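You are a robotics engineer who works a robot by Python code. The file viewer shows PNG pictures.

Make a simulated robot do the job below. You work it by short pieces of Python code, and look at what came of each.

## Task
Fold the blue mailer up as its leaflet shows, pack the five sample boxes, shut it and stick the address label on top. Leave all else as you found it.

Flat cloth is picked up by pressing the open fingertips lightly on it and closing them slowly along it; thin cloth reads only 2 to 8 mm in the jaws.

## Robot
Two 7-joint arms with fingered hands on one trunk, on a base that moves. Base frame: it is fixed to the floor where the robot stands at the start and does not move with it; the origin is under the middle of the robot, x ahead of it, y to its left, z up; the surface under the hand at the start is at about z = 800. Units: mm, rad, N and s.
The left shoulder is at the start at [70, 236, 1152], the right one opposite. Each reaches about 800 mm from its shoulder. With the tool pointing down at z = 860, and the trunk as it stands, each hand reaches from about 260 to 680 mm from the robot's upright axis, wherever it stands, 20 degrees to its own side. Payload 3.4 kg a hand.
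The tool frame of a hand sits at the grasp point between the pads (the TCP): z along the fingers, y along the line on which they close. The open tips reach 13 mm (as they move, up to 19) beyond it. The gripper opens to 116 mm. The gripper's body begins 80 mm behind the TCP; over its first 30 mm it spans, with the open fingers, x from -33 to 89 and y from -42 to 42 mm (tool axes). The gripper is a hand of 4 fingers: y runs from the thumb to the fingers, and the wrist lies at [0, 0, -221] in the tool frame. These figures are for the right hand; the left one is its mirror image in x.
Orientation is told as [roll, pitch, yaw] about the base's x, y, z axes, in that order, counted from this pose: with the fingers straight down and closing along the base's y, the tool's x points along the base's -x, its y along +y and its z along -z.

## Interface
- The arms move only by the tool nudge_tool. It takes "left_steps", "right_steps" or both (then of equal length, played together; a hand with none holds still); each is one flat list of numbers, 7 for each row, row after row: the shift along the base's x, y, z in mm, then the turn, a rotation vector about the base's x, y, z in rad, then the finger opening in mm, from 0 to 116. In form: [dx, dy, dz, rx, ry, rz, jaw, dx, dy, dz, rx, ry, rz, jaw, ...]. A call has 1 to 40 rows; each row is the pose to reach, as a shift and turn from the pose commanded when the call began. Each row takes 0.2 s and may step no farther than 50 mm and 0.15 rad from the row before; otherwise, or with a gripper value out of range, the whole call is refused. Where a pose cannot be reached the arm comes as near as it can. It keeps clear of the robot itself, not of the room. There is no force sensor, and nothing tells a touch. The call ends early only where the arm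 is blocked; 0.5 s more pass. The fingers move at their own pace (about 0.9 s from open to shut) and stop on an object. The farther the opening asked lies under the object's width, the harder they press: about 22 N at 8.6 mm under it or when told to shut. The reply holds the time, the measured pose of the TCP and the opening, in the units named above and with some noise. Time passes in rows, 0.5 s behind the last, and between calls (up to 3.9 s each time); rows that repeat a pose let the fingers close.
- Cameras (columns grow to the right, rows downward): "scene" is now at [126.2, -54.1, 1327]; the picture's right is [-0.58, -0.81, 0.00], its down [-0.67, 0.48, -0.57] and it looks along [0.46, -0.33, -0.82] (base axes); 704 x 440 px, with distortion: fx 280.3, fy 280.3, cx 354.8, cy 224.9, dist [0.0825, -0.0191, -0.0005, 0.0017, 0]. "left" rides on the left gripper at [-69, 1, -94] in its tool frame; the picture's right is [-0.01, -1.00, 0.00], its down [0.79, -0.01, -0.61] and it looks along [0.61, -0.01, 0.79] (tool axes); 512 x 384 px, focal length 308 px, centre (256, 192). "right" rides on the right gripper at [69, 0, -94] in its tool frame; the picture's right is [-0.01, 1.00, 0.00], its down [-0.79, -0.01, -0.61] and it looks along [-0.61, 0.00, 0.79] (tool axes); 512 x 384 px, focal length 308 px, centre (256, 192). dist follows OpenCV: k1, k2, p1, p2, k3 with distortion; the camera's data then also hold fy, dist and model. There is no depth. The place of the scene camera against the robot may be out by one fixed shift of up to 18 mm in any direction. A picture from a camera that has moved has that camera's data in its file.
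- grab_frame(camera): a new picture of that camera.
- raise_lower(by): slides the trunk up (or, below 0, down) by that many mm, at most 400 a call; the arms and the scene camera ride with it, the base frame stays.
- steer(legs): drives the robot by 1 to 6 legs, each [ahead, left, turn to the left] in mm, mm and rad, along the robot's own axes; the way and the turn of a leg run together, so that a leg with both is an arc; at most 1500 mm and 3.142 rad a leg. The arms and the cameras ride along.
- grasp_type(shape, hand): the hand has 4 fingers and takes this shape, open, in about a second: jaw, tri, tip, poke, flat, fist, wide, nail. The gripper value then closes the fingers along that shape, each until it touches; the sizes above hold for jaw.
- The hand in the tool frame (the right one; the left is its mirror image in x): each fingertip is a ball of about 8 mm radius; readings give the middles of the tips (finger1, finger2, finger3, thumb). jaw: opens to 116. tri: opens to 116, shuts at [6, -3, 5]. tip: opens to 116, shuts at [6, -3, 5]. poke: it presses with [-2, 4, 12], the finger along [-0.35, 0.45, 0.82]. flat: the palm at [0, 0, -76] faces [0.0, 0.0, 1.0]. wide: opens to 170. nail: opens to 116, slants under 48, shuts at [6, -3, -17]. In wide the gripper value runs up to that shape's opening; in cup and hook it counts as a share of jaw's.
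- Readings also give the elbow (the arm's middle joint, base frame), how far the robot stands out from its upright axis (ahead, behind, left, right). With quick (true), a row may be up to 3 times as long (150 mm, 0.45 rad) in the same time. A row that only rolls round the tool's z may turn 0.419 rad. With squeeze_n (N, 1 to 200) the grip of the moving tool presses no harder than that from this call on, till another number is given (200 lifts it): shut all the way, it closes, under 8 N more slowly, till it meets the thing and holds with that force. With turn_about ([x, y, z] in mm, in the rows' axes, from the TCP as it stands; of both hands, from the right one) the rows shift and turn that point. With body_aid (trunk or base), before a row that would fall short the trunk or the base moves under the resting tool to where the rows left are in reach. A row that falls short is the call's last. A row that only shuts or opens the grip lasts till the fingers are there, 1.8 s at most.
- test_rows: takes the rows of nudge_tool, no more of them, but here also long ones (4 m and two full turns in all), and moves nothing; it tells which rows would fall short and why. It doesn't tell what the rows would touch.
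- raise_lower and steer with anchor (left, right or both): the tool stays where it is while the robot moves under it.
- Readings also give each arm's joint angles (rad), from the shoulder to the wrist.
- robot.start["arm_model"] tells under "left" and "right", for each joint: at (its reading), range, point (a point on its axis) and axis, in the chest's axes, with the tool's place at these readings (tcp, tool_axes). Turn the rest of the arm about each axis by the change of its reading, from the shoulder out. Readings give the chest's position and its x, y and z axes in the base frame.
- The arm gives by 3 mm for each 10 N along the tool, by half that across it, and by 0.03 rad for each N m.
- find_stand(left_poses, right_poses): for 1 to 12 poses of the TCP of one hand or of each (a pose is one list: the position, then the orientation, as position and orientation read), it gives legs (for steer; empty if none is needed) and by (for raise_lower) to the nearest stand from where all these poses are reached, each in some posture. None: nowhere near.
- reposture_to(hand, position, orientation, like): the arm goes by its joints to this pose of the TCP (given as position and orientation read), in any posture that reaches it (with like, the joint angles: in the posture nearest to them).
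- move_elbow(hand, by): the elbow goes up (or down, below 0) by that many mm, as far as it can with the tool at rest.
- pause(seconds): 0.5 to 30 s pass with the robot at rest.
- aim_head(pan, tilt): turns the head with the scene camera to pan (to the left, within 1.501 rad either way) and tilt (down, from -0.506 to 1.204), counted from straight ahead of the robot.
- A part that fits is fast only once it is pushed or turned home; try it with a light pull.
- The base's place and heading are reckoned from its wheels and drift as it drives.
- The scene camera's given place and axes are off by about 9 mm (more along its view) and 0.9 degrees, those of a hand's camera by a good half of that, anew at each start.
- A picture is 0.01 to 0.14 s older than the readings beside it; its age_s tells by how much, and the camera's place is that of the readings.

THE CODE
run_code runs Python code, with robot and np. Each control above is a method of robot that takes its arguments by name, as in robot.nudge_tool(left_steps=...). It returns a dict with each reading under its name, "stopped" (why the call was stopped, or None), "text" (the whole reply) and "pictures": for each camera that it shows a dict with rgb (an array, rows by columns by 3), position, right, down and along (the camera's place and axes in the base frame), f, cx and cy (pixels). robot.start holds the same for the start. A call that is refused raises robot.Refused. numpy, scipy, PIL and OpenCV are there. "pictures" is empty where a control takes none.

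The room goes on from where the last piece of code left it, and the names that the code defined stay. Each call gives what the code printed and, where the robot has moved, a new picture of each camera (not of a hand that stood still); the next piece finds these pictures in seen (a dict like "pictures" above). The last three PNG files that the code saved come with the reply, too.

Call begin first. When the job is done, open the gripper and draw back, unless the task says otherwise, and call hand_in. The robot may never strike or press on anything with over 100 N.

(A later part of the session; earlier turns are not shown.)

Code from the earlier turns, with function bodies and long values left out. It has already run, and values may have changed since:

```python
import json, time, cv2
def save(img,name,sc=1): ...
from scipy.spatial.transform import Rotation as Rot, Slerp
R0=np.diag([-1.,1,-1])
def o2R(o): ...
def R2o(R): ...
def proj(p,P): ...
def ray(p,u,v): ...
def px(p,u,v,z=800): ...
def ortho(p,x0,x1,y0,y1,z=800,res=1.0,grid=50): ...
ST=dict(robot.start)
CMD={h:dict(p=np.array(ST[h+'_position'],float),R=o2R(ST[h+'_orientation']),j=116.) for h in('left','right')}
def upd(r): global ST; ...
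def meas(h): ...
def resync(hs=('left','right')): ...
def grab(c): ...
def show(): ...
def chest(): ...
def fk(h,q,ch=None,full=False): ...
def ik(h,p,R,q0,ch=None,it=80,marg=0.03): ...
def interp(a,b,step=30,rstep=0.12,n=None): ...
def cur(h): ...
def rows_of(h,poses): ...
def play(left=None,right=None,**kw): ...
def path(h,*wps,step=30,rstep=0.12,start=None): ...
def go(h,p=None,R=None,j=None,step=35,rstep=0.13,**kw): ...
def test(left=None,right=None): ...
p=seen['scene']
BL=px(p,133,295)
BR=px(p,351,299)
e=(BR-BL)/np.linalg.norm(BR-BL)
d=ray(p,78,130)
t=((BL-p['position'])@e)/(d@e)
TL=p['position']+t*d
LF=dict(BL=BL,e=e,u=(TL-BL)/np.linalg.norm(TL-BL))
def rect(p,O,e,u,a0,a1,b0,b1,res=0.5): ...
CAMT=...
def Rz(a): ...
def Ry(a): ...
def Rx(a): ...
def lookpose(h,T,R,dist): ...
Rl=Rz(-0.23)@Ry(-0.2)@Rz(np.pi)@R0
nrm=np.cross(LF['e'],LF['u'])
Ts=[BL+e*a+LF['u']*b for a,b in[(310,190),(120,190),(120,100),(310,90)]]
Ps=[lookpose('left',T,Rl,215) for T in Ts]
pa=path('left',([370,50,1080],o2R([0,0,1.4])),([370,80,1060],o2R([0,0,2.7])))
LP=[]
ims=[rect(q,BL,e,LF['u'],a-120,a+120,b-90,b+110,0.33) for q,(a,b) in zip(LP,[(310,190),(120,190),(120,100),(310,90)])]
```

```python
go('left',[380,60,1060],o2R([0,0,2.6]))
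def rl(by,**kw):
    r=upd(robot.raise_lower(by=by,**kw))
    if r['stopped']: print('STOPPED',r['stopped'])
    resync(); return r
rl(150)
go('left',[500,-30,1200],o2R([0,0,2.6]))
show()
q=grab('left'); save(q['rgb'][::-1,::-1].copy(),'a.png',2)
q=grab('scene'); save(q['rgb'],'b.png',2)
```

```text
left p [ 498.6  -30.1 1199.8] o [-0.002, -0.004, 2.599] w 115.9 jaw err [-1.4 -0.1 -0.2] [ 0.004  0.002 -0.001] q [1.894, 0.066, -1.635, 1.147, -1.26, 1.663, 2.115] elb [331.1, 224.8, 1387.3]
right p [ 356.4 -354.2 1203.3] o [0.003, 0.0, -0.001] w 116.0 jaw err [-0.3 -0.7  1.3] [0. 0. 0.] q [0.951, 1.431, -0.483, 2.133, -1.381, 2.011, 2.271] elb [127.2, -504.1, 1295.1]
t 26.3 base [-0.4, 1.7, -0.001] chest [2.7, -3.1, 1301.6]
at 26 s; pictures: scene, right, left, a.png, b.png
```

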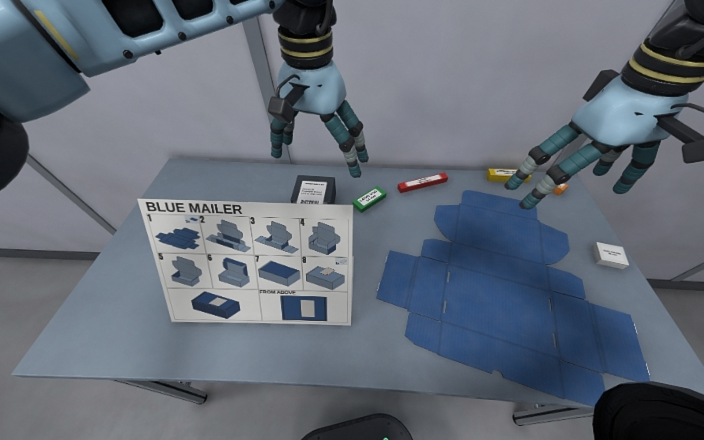

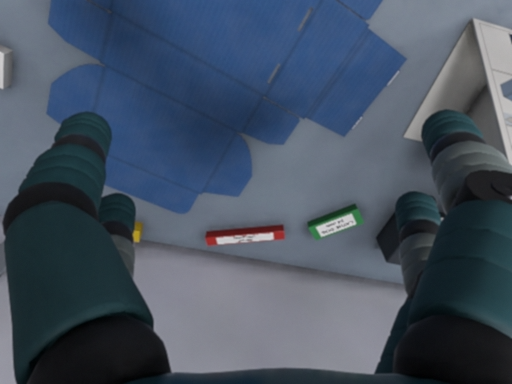

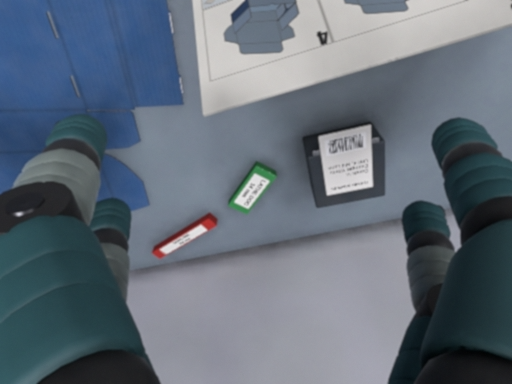

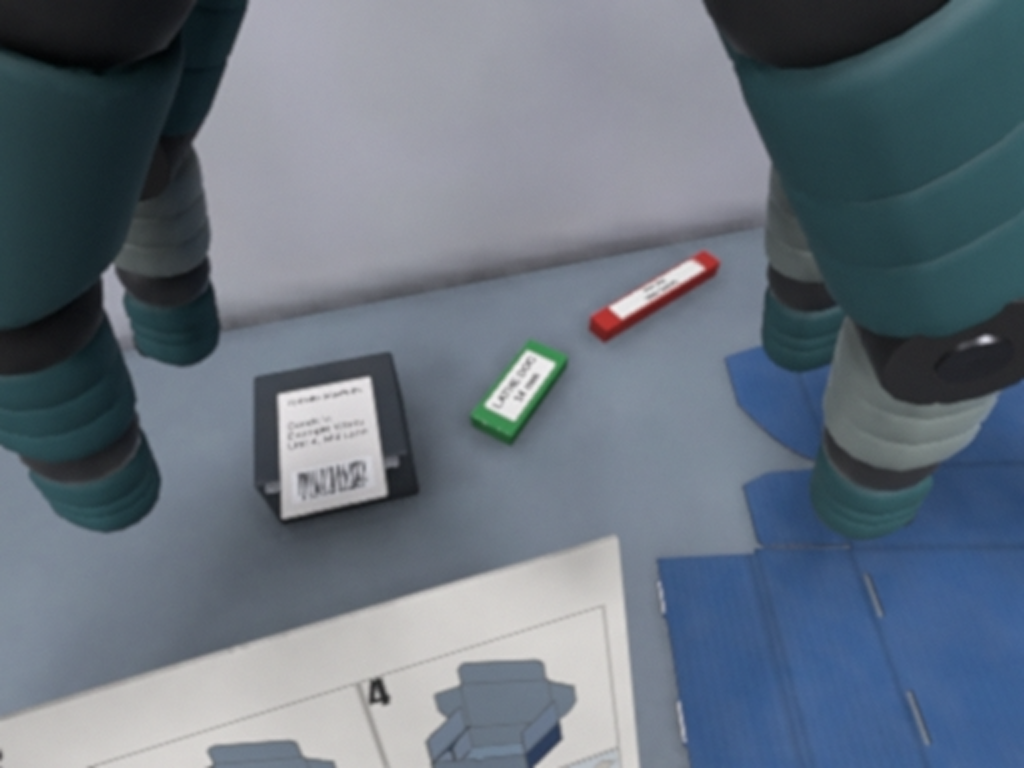

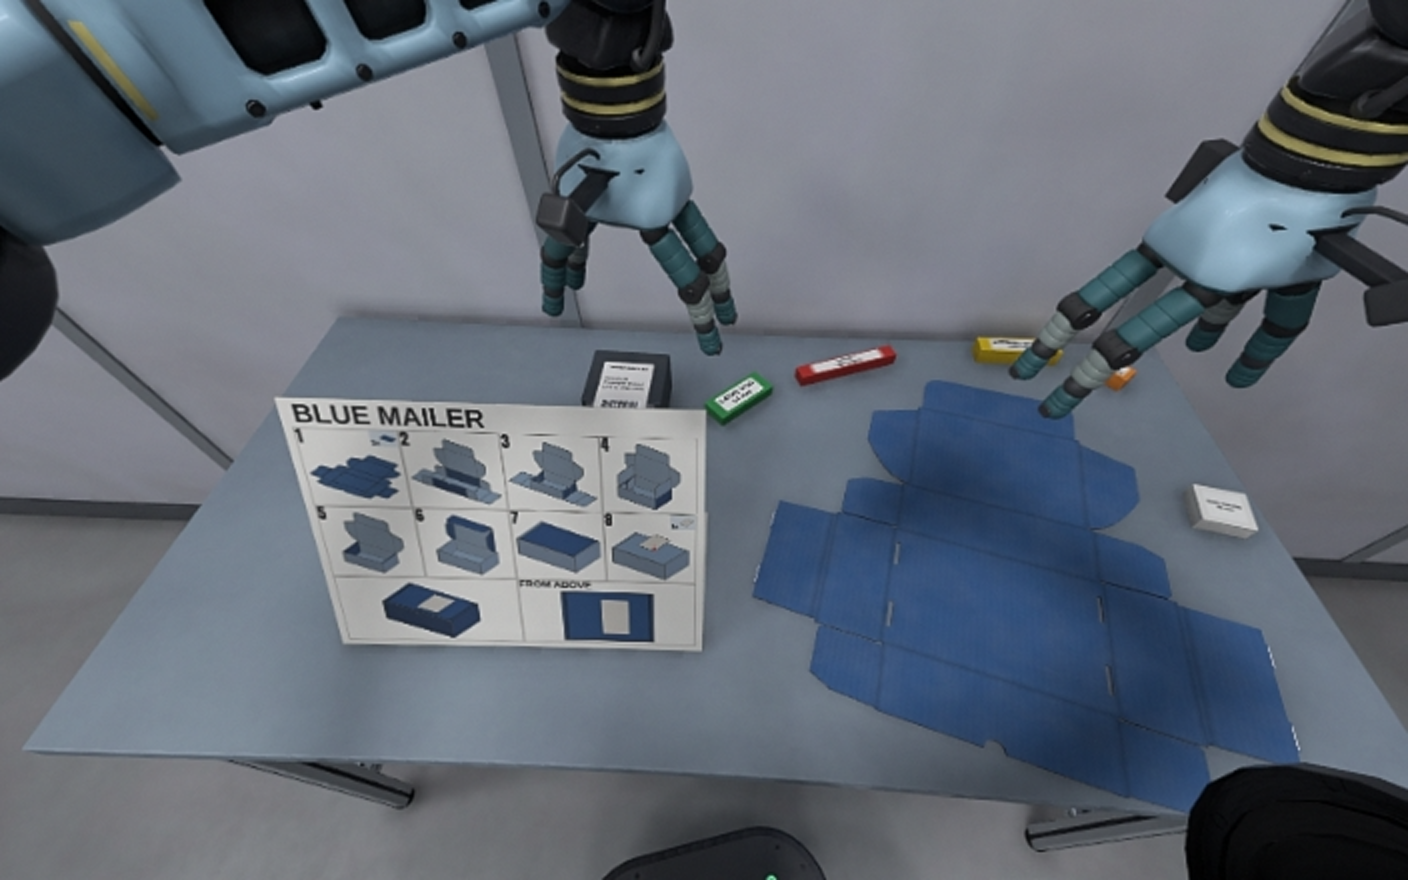

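```python
p=seen['scene']
print('legs',px(p,205,399,0),px(p,517,420,0),'base',px(p,375,414,250))
print('table',px(p,12,375),px(p,170,158),px(p,580,173),px(p,560,401),px(p,704,368))
save(ortho(p,0,1100,-950,700,res=1.3),'a.png')
def head(pan,tilt): upd(robot.aim_head(pan=pan,tilt=tilt))
head(-1.5,1.1); q=grab('scene'); save(q['rgb'],'b.png',2); Q1=q
go('left',[400,0,1200],o2R([0,0,0.0]))
q=grab('left'); Q2=q
save(np.hstack([ortho(Q1,-900,700,-1400,500,z=0,res=2.5,grid=200),ortho(Q2,-900,700,-1400,500,z=0,res=2.5,grid=200)]),'c.png')
```

```text
legs [468.28754121 589.35164864   0.        ] [ 134.13432086 -711.10133593    0.        ] base [ 240.78200899 -111.77375392  250.        ]
table [427.64992374 647.82469711 800.        ] [1117.2030268   478.21762921  800.        ] [ 743.798229  -929.8033076  800.       ] [ 154.75015018 -438.7996218   800.        ] [ 158.54779398 -762.31753133  800.        ]
at 33 s; pictures: scene, left, a.png, b.png, c.png
```

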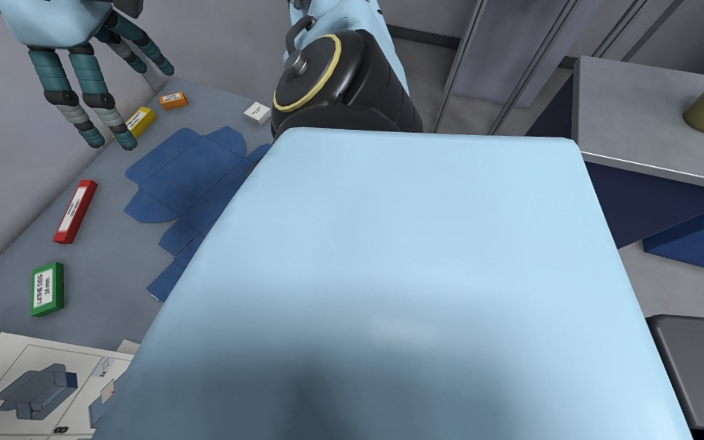

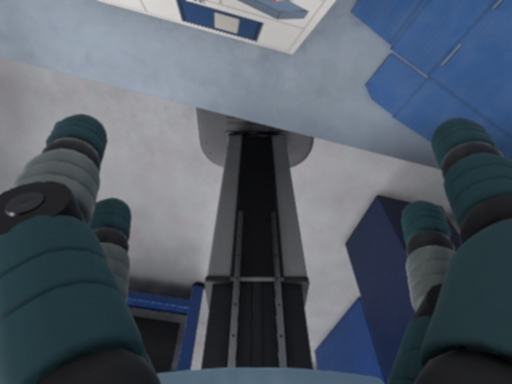

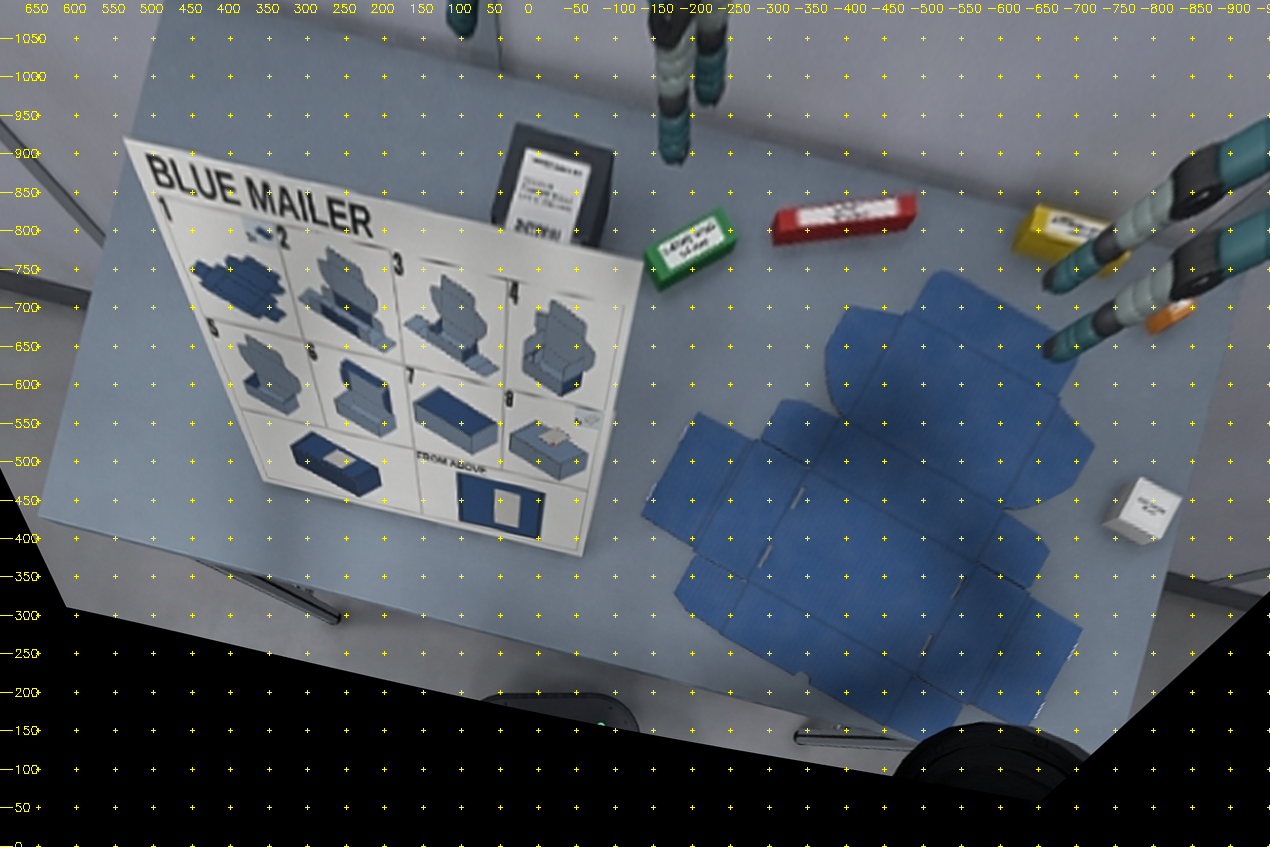

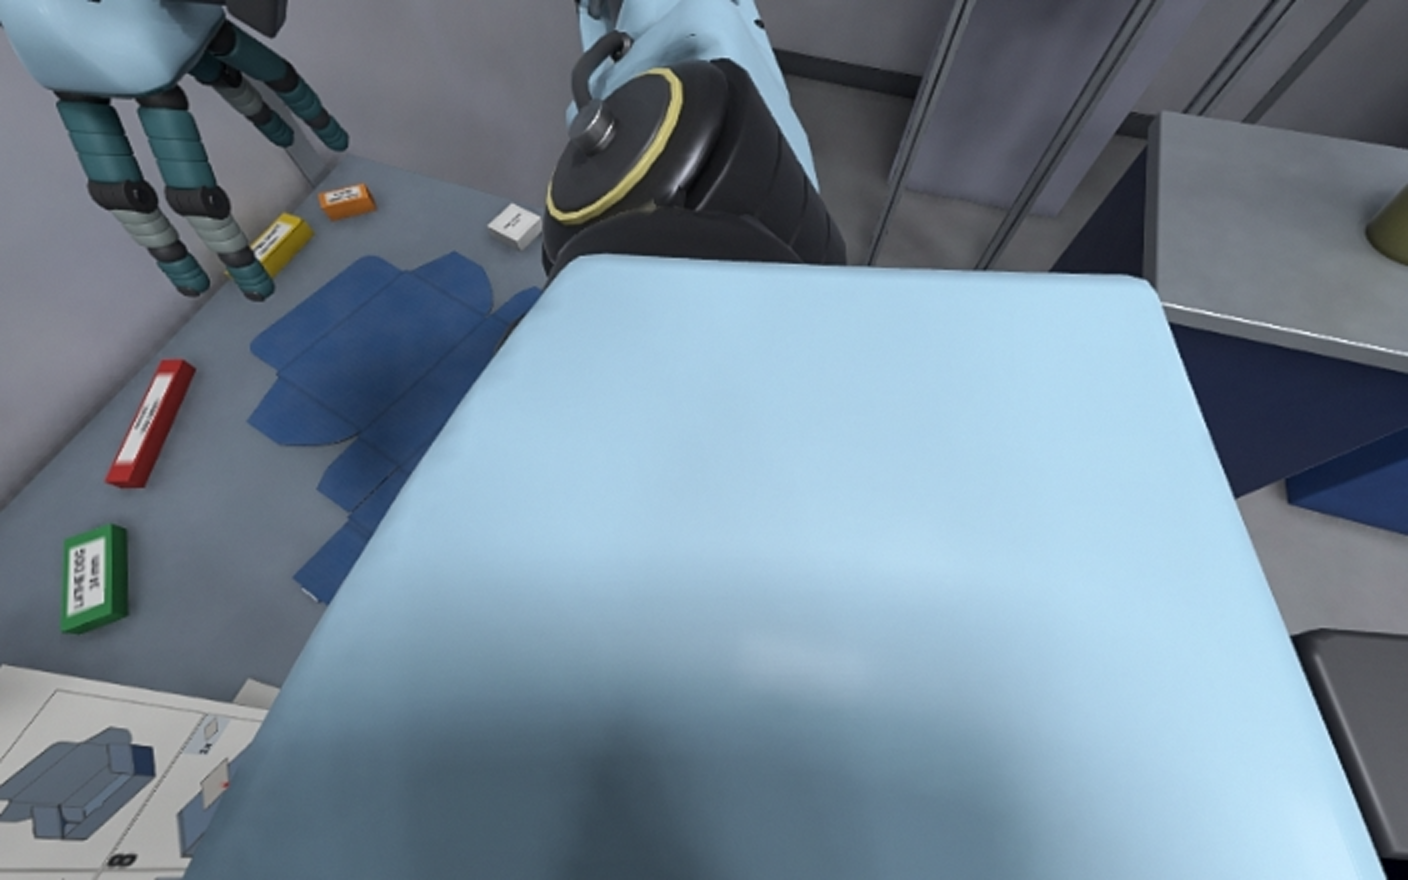

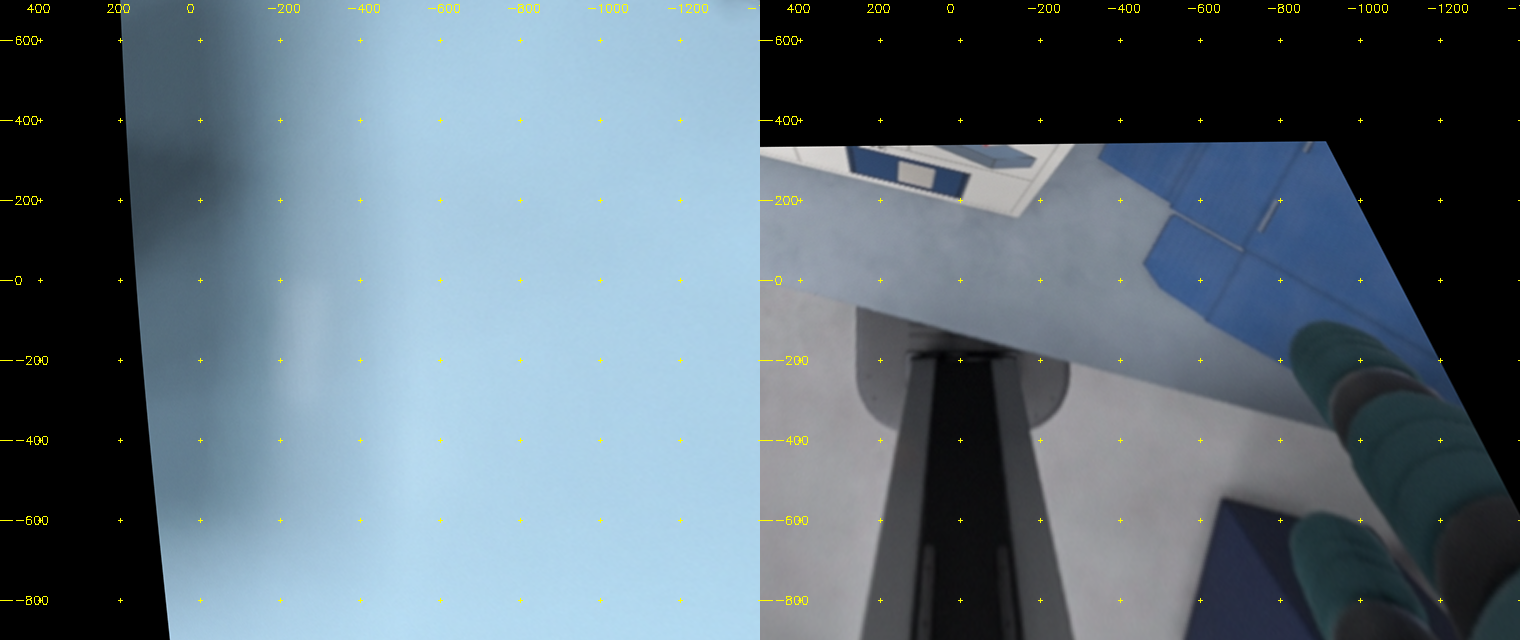

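```python
def steer(legs,**kw):
    r=upd(robot.steer(legs=legs,**kw))
    if r['stopped']: print('STOPPED',r['stopped'])
    resync(); return r
head(0,1.0)
steer([[-30,-215,0],[0,0,-0.515]])
show()
q=grab('scene'); save(q['rgb'],'a.png',2)
```

```text
left p [ 314.8 -413.6 1199.7] o [0.001, 0.008, -0.52] w 115.9 jaw err [0. 0. 0.] [0. 0. 0.] q [1.773, 0.309, -1.41, 1.717, -1.339, 1.759, -0.124] elb [402.0, -123.6, 1360.8]
right p [ 102.6 -698.  1202.7] o [0.001, 0.002, -0.521] w 116.0 jaw err [0. 0. 0.] [0. 0. 0.] q [0.949, 1.431, -0.485, 2.128, -1.382, 2.011, 2.264] elb [-169.7, -713.5, 1290.1]
t 38.4 base [-32.1, -215.8, -0.522] chest [-28.5, -218.7, 1300.5]
at 38 s; pictures: scene, right, left, a.png
```

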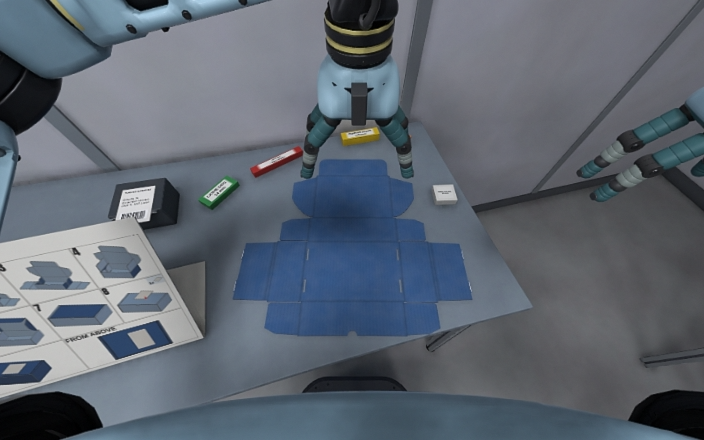

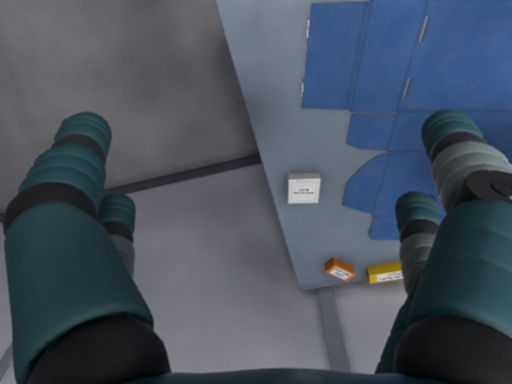

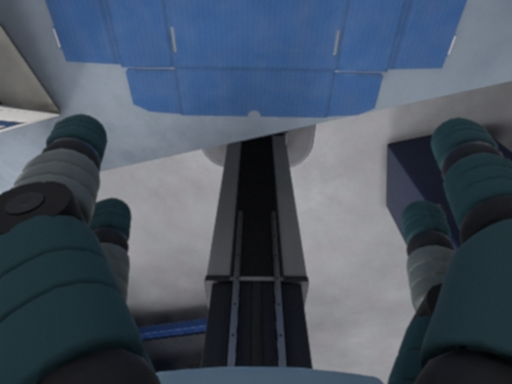

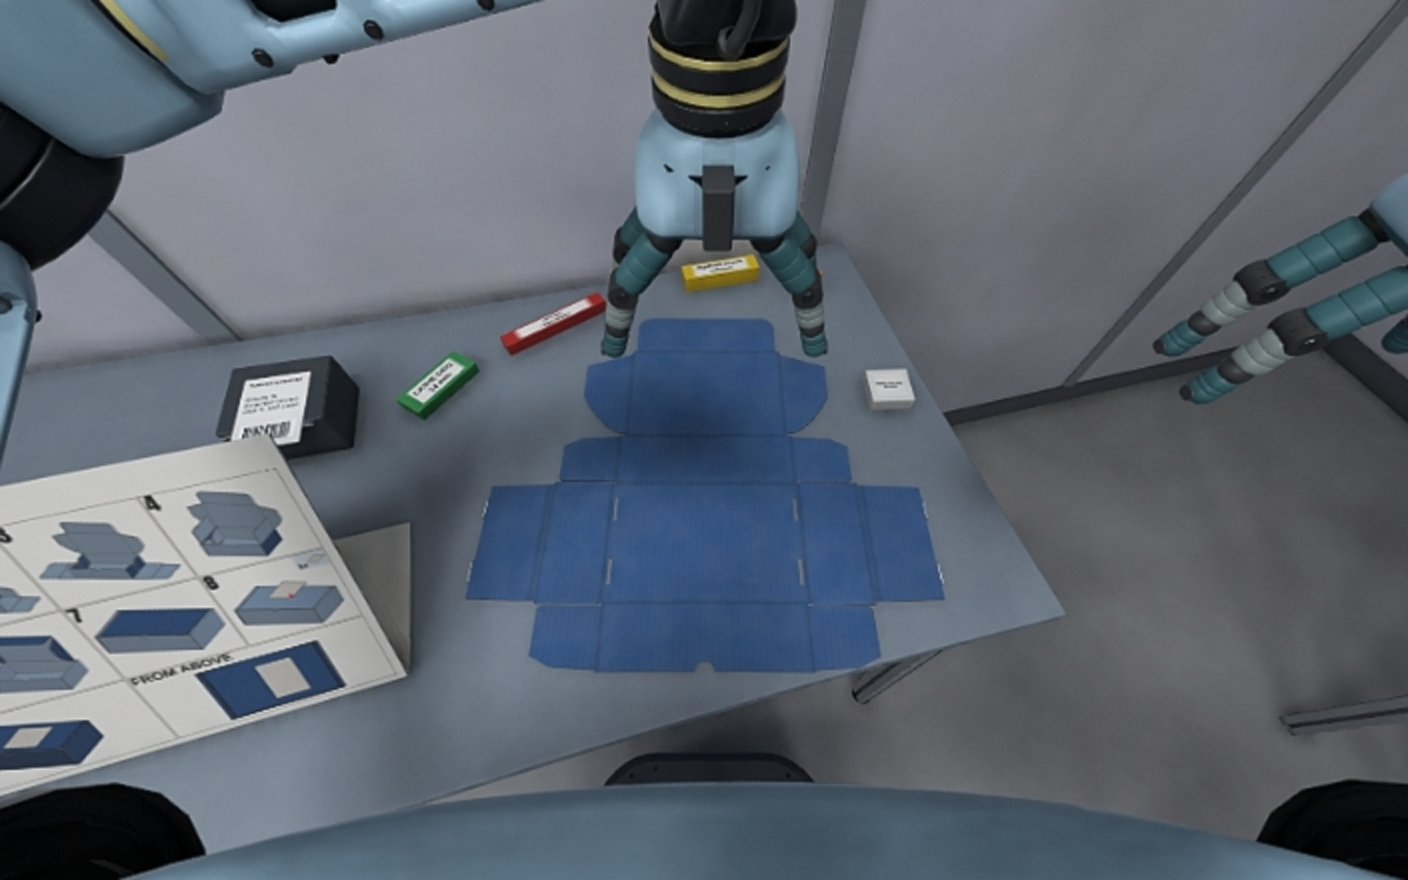

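```python
WO=np.array([352.,-428.,800.]); WR=Rz(-0.52)
def toW(p): return WR.T@(np.array(p,float)-WO)
def toB(p): return WR@np.array(p,float)+WO
def meas(h): return toW(ST[h+'_position']), WR.T@o2R(ST[h+'_orientation'])
def chest(): return toW(ST['chest position']), WR.T@np.array(ST['chest axes'],float).T
def rows_of(h,poses):
    out=[]
    for p,R,j in poses:
        out+=list(WR@(p-CMD[h]['p']))+list(WR@Rot.from_matrix(R@CMD[h]['R'].T).as_rotvec())+[j]
    return [round(float(x),4) for x in out]
CAL={c:np.zeros(6) for c in('scene','left','right')}
def applycal(q,cal):
    q=dict(q); M=q['M0']; 
    q['position']=q['p0']+M@cal[:3]
    M=M@Rot.from_rotvec(cal[3:6]).as_matrix()
    q['right'],q['down'],q['along']=M.T
    return q
def picW(p,c):
    q=dict(p); q['cam']=c
    q['p0']=toW(p['position']); M=WR.T@np.array([p['right'],p['down'],p['along']]).T
    U,_,Vt=np.linalg.svd(M); q['M0']=U@Vt
    q['st']=dict(ST)
    return applycal(q,CAL[c])
def grab(c):
    r=robot.grab_frame(camera=c)
    if 'left_position' in r: upd(r)
    return picW(r['pictures'][c],c)
def show():
    for h in('left','right'):
        p,R=meas(h)
        print(h,'p',np.round(p,1),'o',np.round(R2o(R),3),'w',ST[h+'_width'],ST[h+'_shape'],'err',np.round(p-CMD[h]['p'],1),np.round(Rot.from_matrix(R@CMD[h]['R'].T).as_rotvec(),3),'q',ST[h+'_joint angles'],'elb',np.round(toW(ST[h+'_elbow'])))
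    print('t',ST['time'],'base',ST['robot x, y, heading'],'chest',np.round(toW(ST['chest position'])))
def px(p,u,v,z=0):
    d=ray(p,u,v); return p['position']+d*(z-p['position'][2])/d[2]
_ortho=ortho
def ortho(p,x0=-200,x1=450,y0=-350,y1=350,z=0,res=0.7,grid=50): return _ortho(p,x0,x1,y0,y1,z,res,grid)
np.set_printoptions(suppress=True,precision=3,linewidth=160)
resync(); show()
go('left',[-40,230,400],o2R([0,0,0]))
CP=[]
Rr=Ry(0.45)@R0
pa=path('right',([-40,-60,330],Rr))
print(test(right=pa))
play(right=pa); show()
q=grab('right'); CP.append(q); save(ortho(q),'a.png')
q=grab('scene'); CP.append(q); save(ortho(q),'b.png')
```

```text
left p [-39.4  -6.  399.7] o [0.001 0.008 0.   ] w 115.9 jaw err [0. 0. 0.] [0. 0. 0.] q [1.773, 0.309, -1.41, 1.717, -1.339, 1.759, -0.124] elb [-108.  289.  561.]
right p [ -82.3 -358.2  402.7] o [ 0.001  0.002 -0.001] w 116.0 jaw err [0. 0. 0.] [0. 0. 0.] q [0.949, 1.431, -0.485, 2.128, -1.382, 2.011, 2.264] elb [-311. -507.  490.]
t 38.4 base [-32.1, -215.8, -0.522] chest [-434.   -7.  500.]
every row is in reach
right fingertips at the last pose, as now bent (base frame): [[303.0, -392.0, 1135.0], [333.0, -409.0, 1119.0], [267.0, -524.0, 1119.0], [237.0, -507.0, 1135.0]]
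left p [-38.8 235.  402.2] o [0.002 0.004 0.001] w 115.9 jaw err [1.2 5.  2.2] [0.002 0.004 0.001] q [1.707, 1.094, -1.316, 2.056, -1.332, 1.873, -0.562] elb [-217.  461.  526.]
right p [-40.  -55.7 328.1] o [-0.004  0.448 -0.001] w 116.0 jaw err [-0.   4.3 -1.9] [-0.004 -0.002  0.001] q [1.716, 0.386, -1.669, 1.511, -1.033, 1.733, 2.71] elb [-106. -319.  539.]
t 43.9 base [-32.1, -215.8, -0.522] chest [-433.   -3.  500.]
at 44 s; pictures: scene, right, left, a.png, b.png
```

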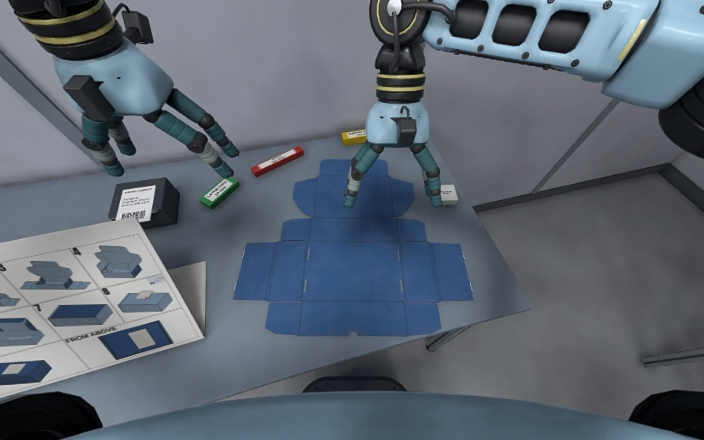

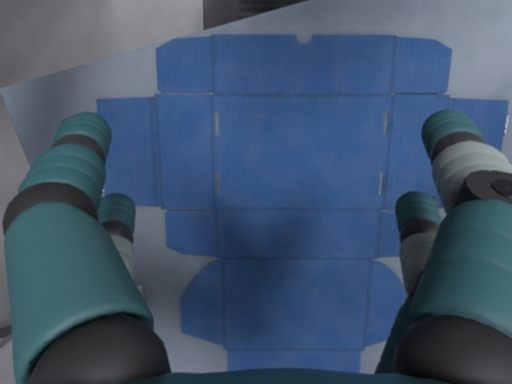

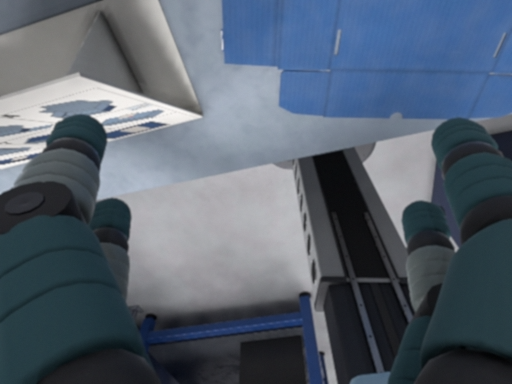

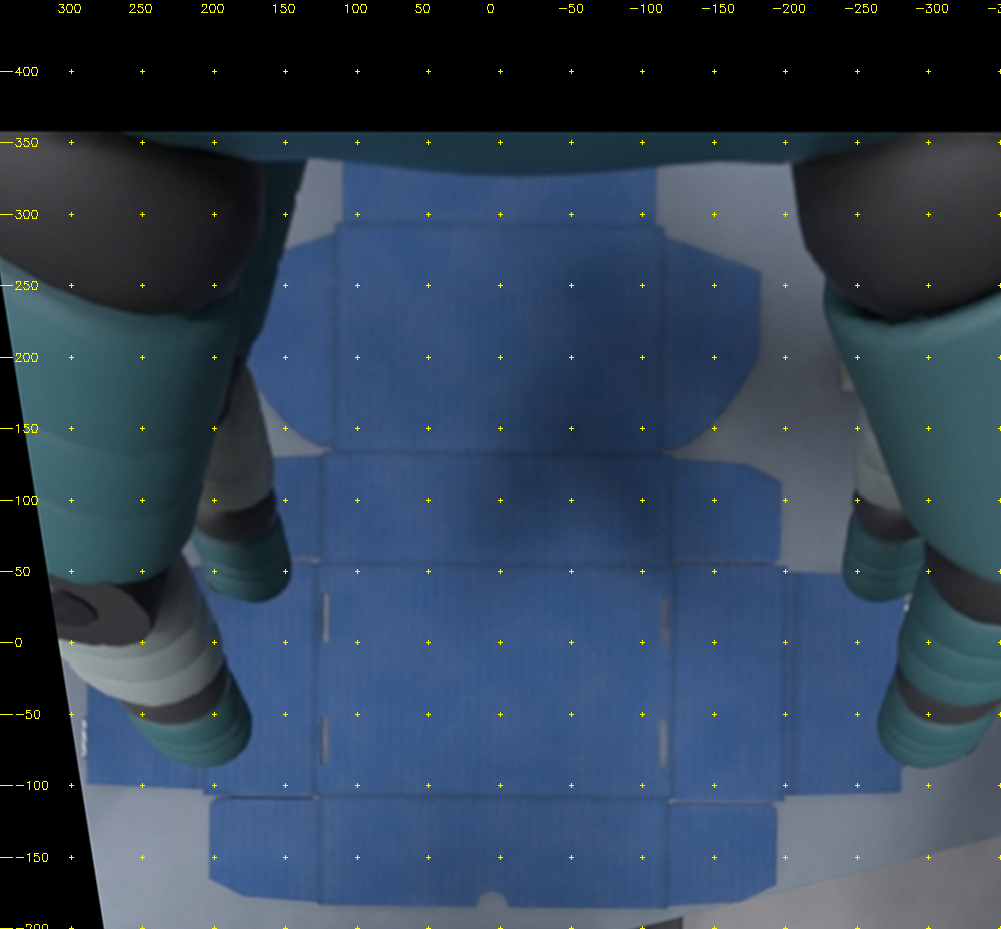

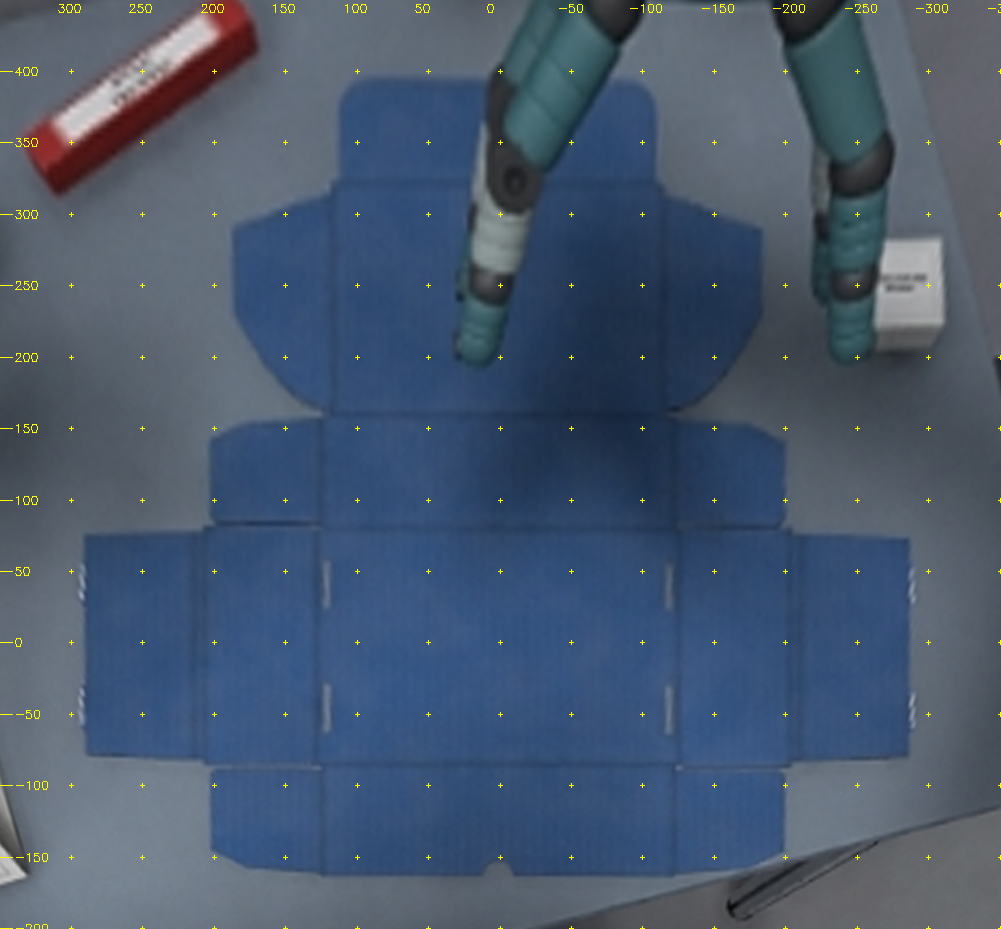

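```python
def view(h,T,R,d,lst=CP):
    P=lookpose(h,T,R,d)
    ok=go(h,P,R); robot.pause(seconds=0.6)
    q=grab(h); lst.append(q); return q
ims=[]
for T,R,d in[([20,0,0],Ry(0.3)@R0,300),([40,-40,0],Rz(0.8)@Ry(0.0)@R0,330),([0,0,0],Rz(1.57)@Ry(0.3)@R0,330),([0,-60,0],Rz(1.57)@Ry(-0.2)@R0,300),([-30,-20,0],Rz(2.4)@Ry(0.3)@R0,300),([-50,0,0],Rz(3.1)@Ry(0.45)@R0,320),([-60,-50,0],Rz(3.1)@Ry(0.1)@R0,260)]:
    P=lookpose('right',T,R,d); t=test(right=path('right',(P,R),step=200,rstep=0.4))
    print(P,t[:100])
    if t.startswith('every'): ims.append(view('right',T,R,d)['rgb'])
show()
go('right',[-40,-280,330],Rz(2.2)@R0)
while len(ims)%4: ims.append(ims[0]*0)
save(np.vstack([np.hstack(ims[i:i+4]) for i in range(0,len(ims),4)]),'a.png',0.75)
```

```text
[-46.649   0.    170.302] every row is in reach
right fingertips at the last pose, as now bent (base frame): [[327.0, -337.0, 
[ -52.174 -134.906  166.7  ] every row is in reach
right fingertips at the last pose, as now bent (base frame): [[203.0, -460.0, 
[ -0.061 -77.128 198.352] every row is in reach
right fingertips at the last pose, as now bent (base frame): [[246.0, -478.0, 
[  -0.112 -200.137  117.501] every row is in reach
right fingertips at the last pose, as now bent (base frame): [[186.0, -583.0, 
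[ 19.147 -65.019 170.302] every row is in reach
right fingertips at the last pose, as now bent (base frame): [[279.0, -531.0, 
[ -5.475  -1.853 197.884] every row is in reach
right fingertips at the last pose, as now bent (base frame): [[327.0, -492.0, 
[ 17.963 -53.245 119.789] every row is in reach
right fingertips at the last pose, as now bent (base frame): [[322.0, -548.0, 
left p [-38.7 234.4 402.3] o [ 0.    -0.003  0.001] w 115.9 jaw err [1.3 4.4 2.3] [ 0.    -0.003  0.001] q [1.723, 1.1, -1.332, 2.061, -1.332, 1.861, -0.564] elb [-223.  463.  533.]
right p [ 16.1 -51.7 122.1] o [-0.001  0.095  3.1  ] w 116.0 jaw err [-1.8  1.5  2.3] [0.001 0.005 0.   ] q [1.58, 0.318, -2.075, 1.634, -1.707, 1.051, -0.155] elb [-101. -303.  490.]
t 59.9 base [-32.1, -215.8, -0.522] chest [-434.   -3.  500.]
at 63 s; pictures: scene, right, a.png
```

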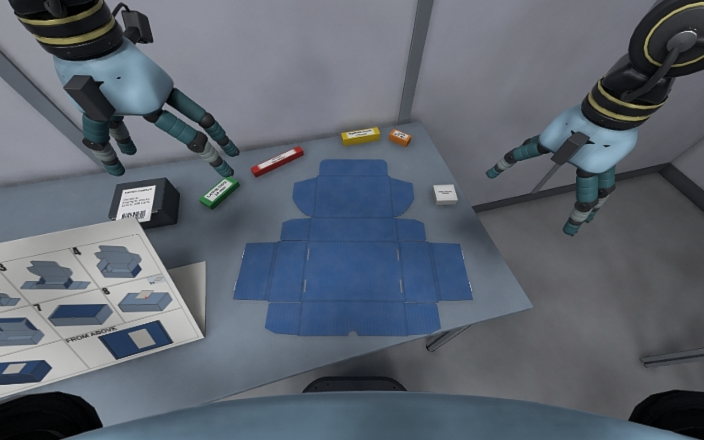

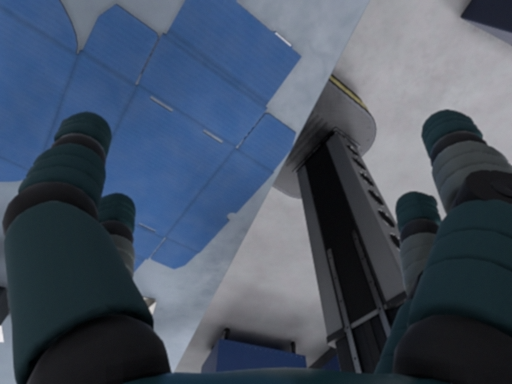

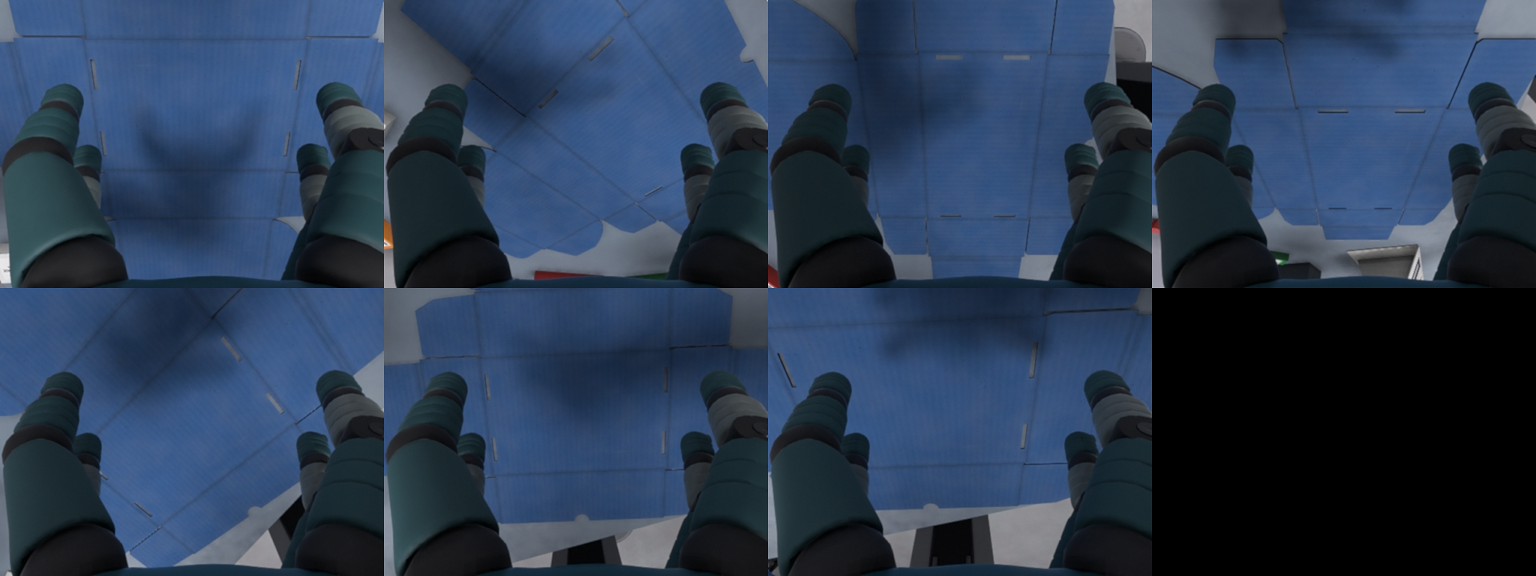

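```python
ims=[]
go('left',[-20,60,380])
for T,R,d in[([-40,0,0],Ry(-0.4)@R0,340),([-60,20,0],Ry(-0.1)@R0,300),([-20,0,0],Rz(0.8)@Ry(-0.3)@R0,320),([0,-20,0],Rz(1.57)@Ry(-0.3)@R0,330),([0,-60,0],Rz(1.57)@Ry(0.0)@R0,300),([60,0,0],Rz(2.3)@Ry(-0.2)@R0,340),([60,0,0],Rz(2.6)@Ry(-0.4)@R0,330)]:
    P=lookpose('left',T,R,d); t=test(left=path('left',(P,R),step=200,rstep=0.4))
    print(P,t[:100])
    if t.startswith('every'): ims.append(view('left',T,R,d)['rgb'])
show()
go('left',[-20,60,380],Rz(1.5)@R0); go('left',[-40,260,400],Rz(1.0)@R0)
for pan,tilt in[(0.3,0.9),(-0.3,1.1),(0,0.8),(0,1.0)]:
    head(pan,tilt); robot.pause(seconds=0.6); CP.append(grab('scene'))
while len(ims)%4: ims.append(ims[0]*0)
save(np.vstack([np.hstack(ims[i:i+4]) for i in range(0,len(ims),4)]),'a.png',0.75)
```

```text
[ 19.482   2.4   214.713] every row is in reach
left fingertips at the last pose, as now bent (base frame): [[421.0, -387.0, 1
[ 39.154  22.    153.667] every row is in reach
left fingertips at the last pose, as now bent (base frame): [[447.0, -380.0, 9
[ 29.724  54.355 189.002] every row is in reach
left fingertips at the last pose, as now bent (base frame): [[406.0, -326.0, 9
[ -2.239  57.13  198.352] every row is in reach
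left fingertips at the last pose, as now bent (base frame): [[332.0, -326.0, 1
[ -1.909  54.002 143.   ] every row is in reach
left fingertips at the last pose, as now bent (base frame): [[330.0, -330.0, 9
[ -9.053  73.683 198.615] every row is in reach
left fingertips at the last pose, as now bent (base frame): [[313.0, -353.0, 9
[ 10.023  27.382 205.061] every row is in reach
left fingertips at the last pose, as now bent (base frame): [[308.0, -423.0, 1
left p [ 10.4  30.3 204.1] o [ 0.001 -0.408  2.6  ] w 115.9 jaw err [ 0.4  2.9 -1. ] [0.003 0.007 0.   ] q [1.354, 0.091, -1.546, 1.103, -1.576, 1.838, 2.066] elb [-100.  228.  443.]
right p [ -40.1 -280.1  329.9] o [ 0.    -0.003  2.204] w 116.0 jaw err [-0.1 -0.1 -0.1] [0.002 0.002 0.004] q [2.124, 1.227, -1.998, 2.126, -1.368, 1.559, 0.223] elb [-265. -489.  554.]
t 78.8 base [-32.1, -215.8, -0.522] chest [-434.   -6.  501.]
at 91 s; pictures: scene, left, a.png
```

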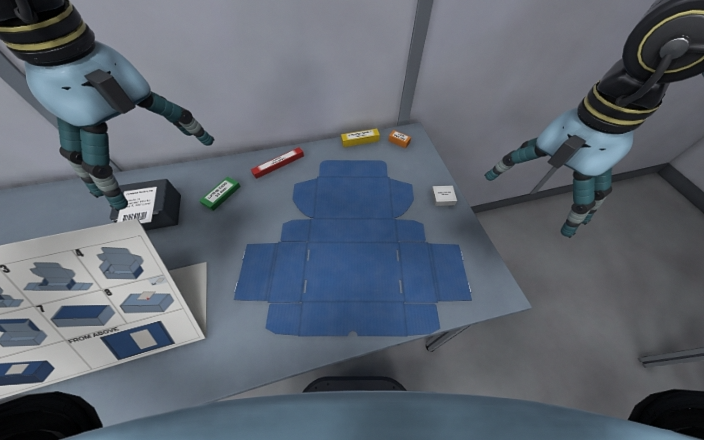

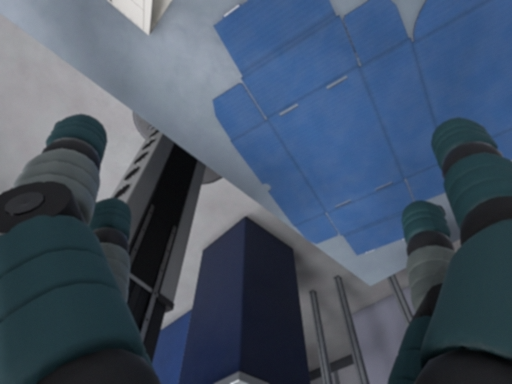

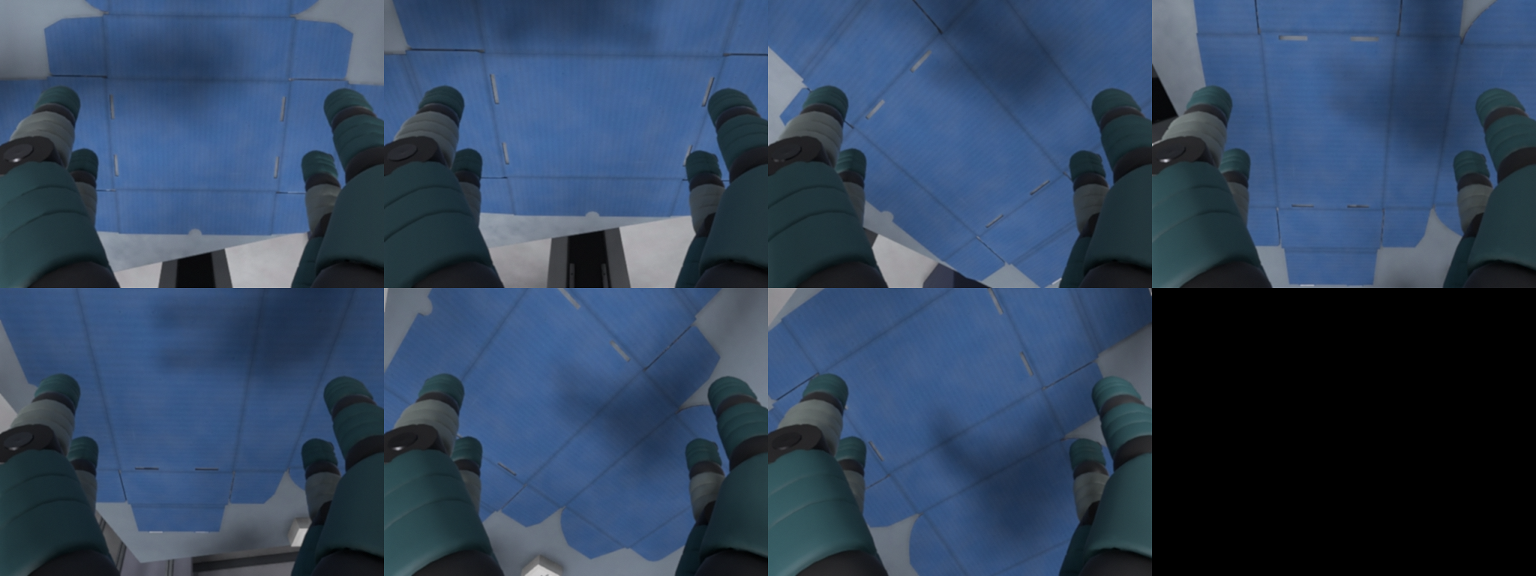

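```python
from scipy.optimize import least_squares
X0,X1,Y0,Y1=-240,460,-350,350
def fmask(q):
    m=np.ones(q['rgb'].shape[:2],np.uint8)*255
    if q['cam']!='scene':
        cv2.fillPoly(m,[np.array([[0,200],[50,105],[115,105],[115,185],[142,190],[145,290],[180,365],[370,365],[392,290],[388,185],[415,185],[415,105],[480,105],[512,150],[512,384],[0,384]])],0)
    m[:3]=0;m[-3:]=0;m[:,:3]=0;m[:,-3:]=0
    return m
def feat(q,z):
    g=q['rgb'].astype(np.float32)
    o=_ortho(dict(q,rgb=g),X0,X1,Y0,Y1,z,1.0,0); m=_ortho(dict(q,rgb=fmask(q)),X0,X1,Y0,Y1,z,1.0,0)>200
    f=np.log(np.maximum(o[...,0]*0.6+o[...,1]*0.4,1)+10)
    f=cv2.GaussianBlur(f,(0,0),1.2)-cv2.GaussianBlur(f,(0,0),5)
    m=cv2.erode(m.astype(np.uint8),np.ones((9,9)))>0
    return f*m,m
pts=[(x,s*y) for s in(1,-1) for x,y in[(40,121),(-47,121),(81,126),(-86,126),(160,121),(320,116),(-162,124),(-85,206),(81,206),(-80,288),(75,288),(-152,198),(148,198),(290,185),(390,104)]]+[(-158,1)]
pts=np.array(pts,float)
ref=len(CP)-1
ZT=0.
def match(rad=6,hw=16):
    cps=[applycal(q,CAL[q['cam']]) for q in CP]
    F0,M0=feat(cps[ref],ZT); obs=[]
    for i,q in enumerate(cps):
        if i==1: continue
        F,M=feat(q,ZT)
        cc=cv2.matchTemplate(F,F0[50:-50,50:-50],cv2.TM_CCORR); dy,dx=np.array(np.unravel_index(cc.argmax(),cc.shape))-50
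        for k,(x,y) in enumerate(pts):
            r,c=int(round(X1-x)),int(round(Y1-y))
            T=F0[r-hw:r+hw+1,c-hw:c+hw+1]; rr,c2=r+dy,c+dx; w=hw+rad
            if rr-w<0 or c2-w<0 or not M[rr-hw:rr+hw+1,c2-hw:c2+hw+1].all(): continue
            S=F[rr-w:rr+w+1,c2-w:c2+w+1]
            cc=cv2.matchTemplate(S,T,cv2.TM_CCOEFF_NORMED); a,b=np.unravel_index(cc.argmax(),cc.shape)
            if cc.max()<0.55 or a in(0,2*rad) or b in(0,2*rad): continue
            fa=a+0.5*(cc[a-1,b]-cc[a+1,b])/(cc[a-1,b]-2*cc[a,b]+cc[a+1,b]); fb=b+0.5*(cc[a,b-1]-cc[a,b+1])/(cc[a,b-1]-2*cc[a,b]+cc[a,b+1])
            P=[X1-(rr-rad+fa),Y1-(c2-rad+fb),ZT]
            obs.append((i,k,proj(q,P)))
    return obs
obs=match(8); print(len(obs),np.bincount([o[0] for o in obs]))
def solve(obs):
    n=len(CP)
    def res(x,ret=False):
        cal={'scene':x[0:6],'left':x[6:12],'right':x[12:18]}; z=x[18]; P=x[19:19+2*len(pts)].reshape(-1,2); pe=x[19+2*len(pts):].reshape(-1,6)
        out=[]
        for i in range(n):
            o=[a for a in obs if a[0]==i]
            if not o: continue
            q=applycal(CP[i],cal[CP[i]['cam']]+pe[i])
            out.append((proj(q,np.c_[P[[a[1] for a in o]],np.full(len(o),z)])-np.array([a[2] for a in o])).ravel())
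        out=np.concatenate(out)
        if ret: return out
        pr=np.r_[x[0:3]/15,x[3:6]/0.012,x[6:9]/4,x[9:12]/0.008,x[12:15]/4,x[15:18]/0.008,(P-pts).ravel()/100,(pe[:,:3]/0.5).ravel(),(pe[:,3:]/0.002).ravel()]
        return np.r_[out/0.5,pr]
    x0=np.r_[np.zeros(19),pts.ravel(),np.zeros(6*n)]
    s=least_squares(res,x0,loss='soft_l1',x_scale='jac',max_nfev=30)
    print('rms',np.sqrt((res(s.x,True)**2).mean()))
    return s.x
x=solve(obs); print(x[:6],x[6:12],x[12:18],x[18]); PT=x[19:19+2*len(pts)].reshape(-1,2); print(np.c_[pts,PT]); print(x[19+2*len(pts):].reshape(-1,6))
```

```text
215 [14  0  2  8 10 11  4  3  4  7  3  4  9  7  6  3 30 29 30 31]
rms 0.7700797681322644
[-0.539  5.548 -7.133 -0.005  0.001  0.005] [ 2.464 -1.666 -1.015  0.007  0.002 -0.001] [-5.475  2.226 -5.612  0.005 -0.002 -0.005] 0.7955413004419793
[[  40.     121.      25.883  120.656]
 [ -47.     121.     -59.262  121.328]
 [  81.     126.      67.012  127.387]
 [ -86.     126.     -98.652  126.606]
 [ 160.     121.     147.326  120.835]
 [ 320.     116.     306.974  114.727]
 [-162.     124.    -174.555  125.216]
 [ -85.     206.     -96.682  207.258]
 [  81.     206.      67.384  206.864]
 [ -80.     288.     -91.395  289.327]
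 [  75.     288.      62.915  288.3  ]
 [-152.     198.    -164.031  199.565]
 [ 148.     198.     134.859  198.677]
 [ 290.     185.     277.336  183.834]
 [ 390.     104.     375.024  102.688]
 [  40.    -121.      26.106 -119.964]
 [ -47.    -121.     -61.021 -119.448]
 [  81.    -126.      66.124 -126.135]
 [ -86.    -126.     -99.41  -124.615]
 [ 160.    -121.     145.974 -122.505]
 [ 320.    -116.     306.391 -117.783]
 [-162.    -124.    -174.717 -121.666]
 [ -85.    -206.     -98.912 -205.178]
 [  81.    -206.      66.245 -206.688]
 [ -80.    -288.     -93.738 -287.481]
 [  75.    -288.      60.024 -287.643]
 [-152.    -198.    -165.719 -197.104]
 [ 148.    -198.     132.127 -199.147]
 [ 290.    -185.     274.533 -185.278]
 [ 390.    -104.     373.691 -104.874]
 [-158.       1.    -170.762    2.722]]
[[ 0.342  1.2    0.771 -0.021  0.008  0.003]
 [ 0.     0.    -0.     0.     0.     0.   ]
 [ 0.432  0.776  0.177 -0.025  0.001  0.001]
 [-1.937  4.851  1.12  -0.001 -0.005 -0.   ]
 [-1.972  0.578 -0.115 -0.    -0.013 -0.002]
 [-5.601 -0.026 -0.31   0.003 -0.004  0.001]
 [-0.667 -2.374 -0.362  0.013 -0.01  -0.004]
 [ 0.577 -0.413  0.113  0.027  0.004 -0.001]
 [ 1.482 -2.523 -1.441  0.019  0.004  0.001]
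 [-1.208 -2.21  -0.572  0.013 -0.019 -0.001]
 [-0.469 -0.781 -1.246  0.015 -0.024 -0.   ]
 [-0.262 -0.327 -0.2    0.006 -0.001 -0.   ]
 [ 0.208  0.689  0.442 -0.002  0.001  0.001]
 [ 0.254  0.075 -0.18  -0.001  0.004 -0.001]
 [-0.041  3.81   2.254 -0.011 -0.     0.   ]
 [-0.289  0.488  0.475 -0.024 -0.002  0.   ]
 [-0.113  0.117 -0.24  -0.001  0.001  0.   ]
 [ 0.004  0.185  0.213 -0.003 -0.001 -0.001]
 [-0.008  0.251 -0.136 -0.003  0.001  0.001]
 [-0.035  0.223 -0.067 -0.002  0.     0.   ]]
at 91 s; pictures: none, as the robot has not moved
```

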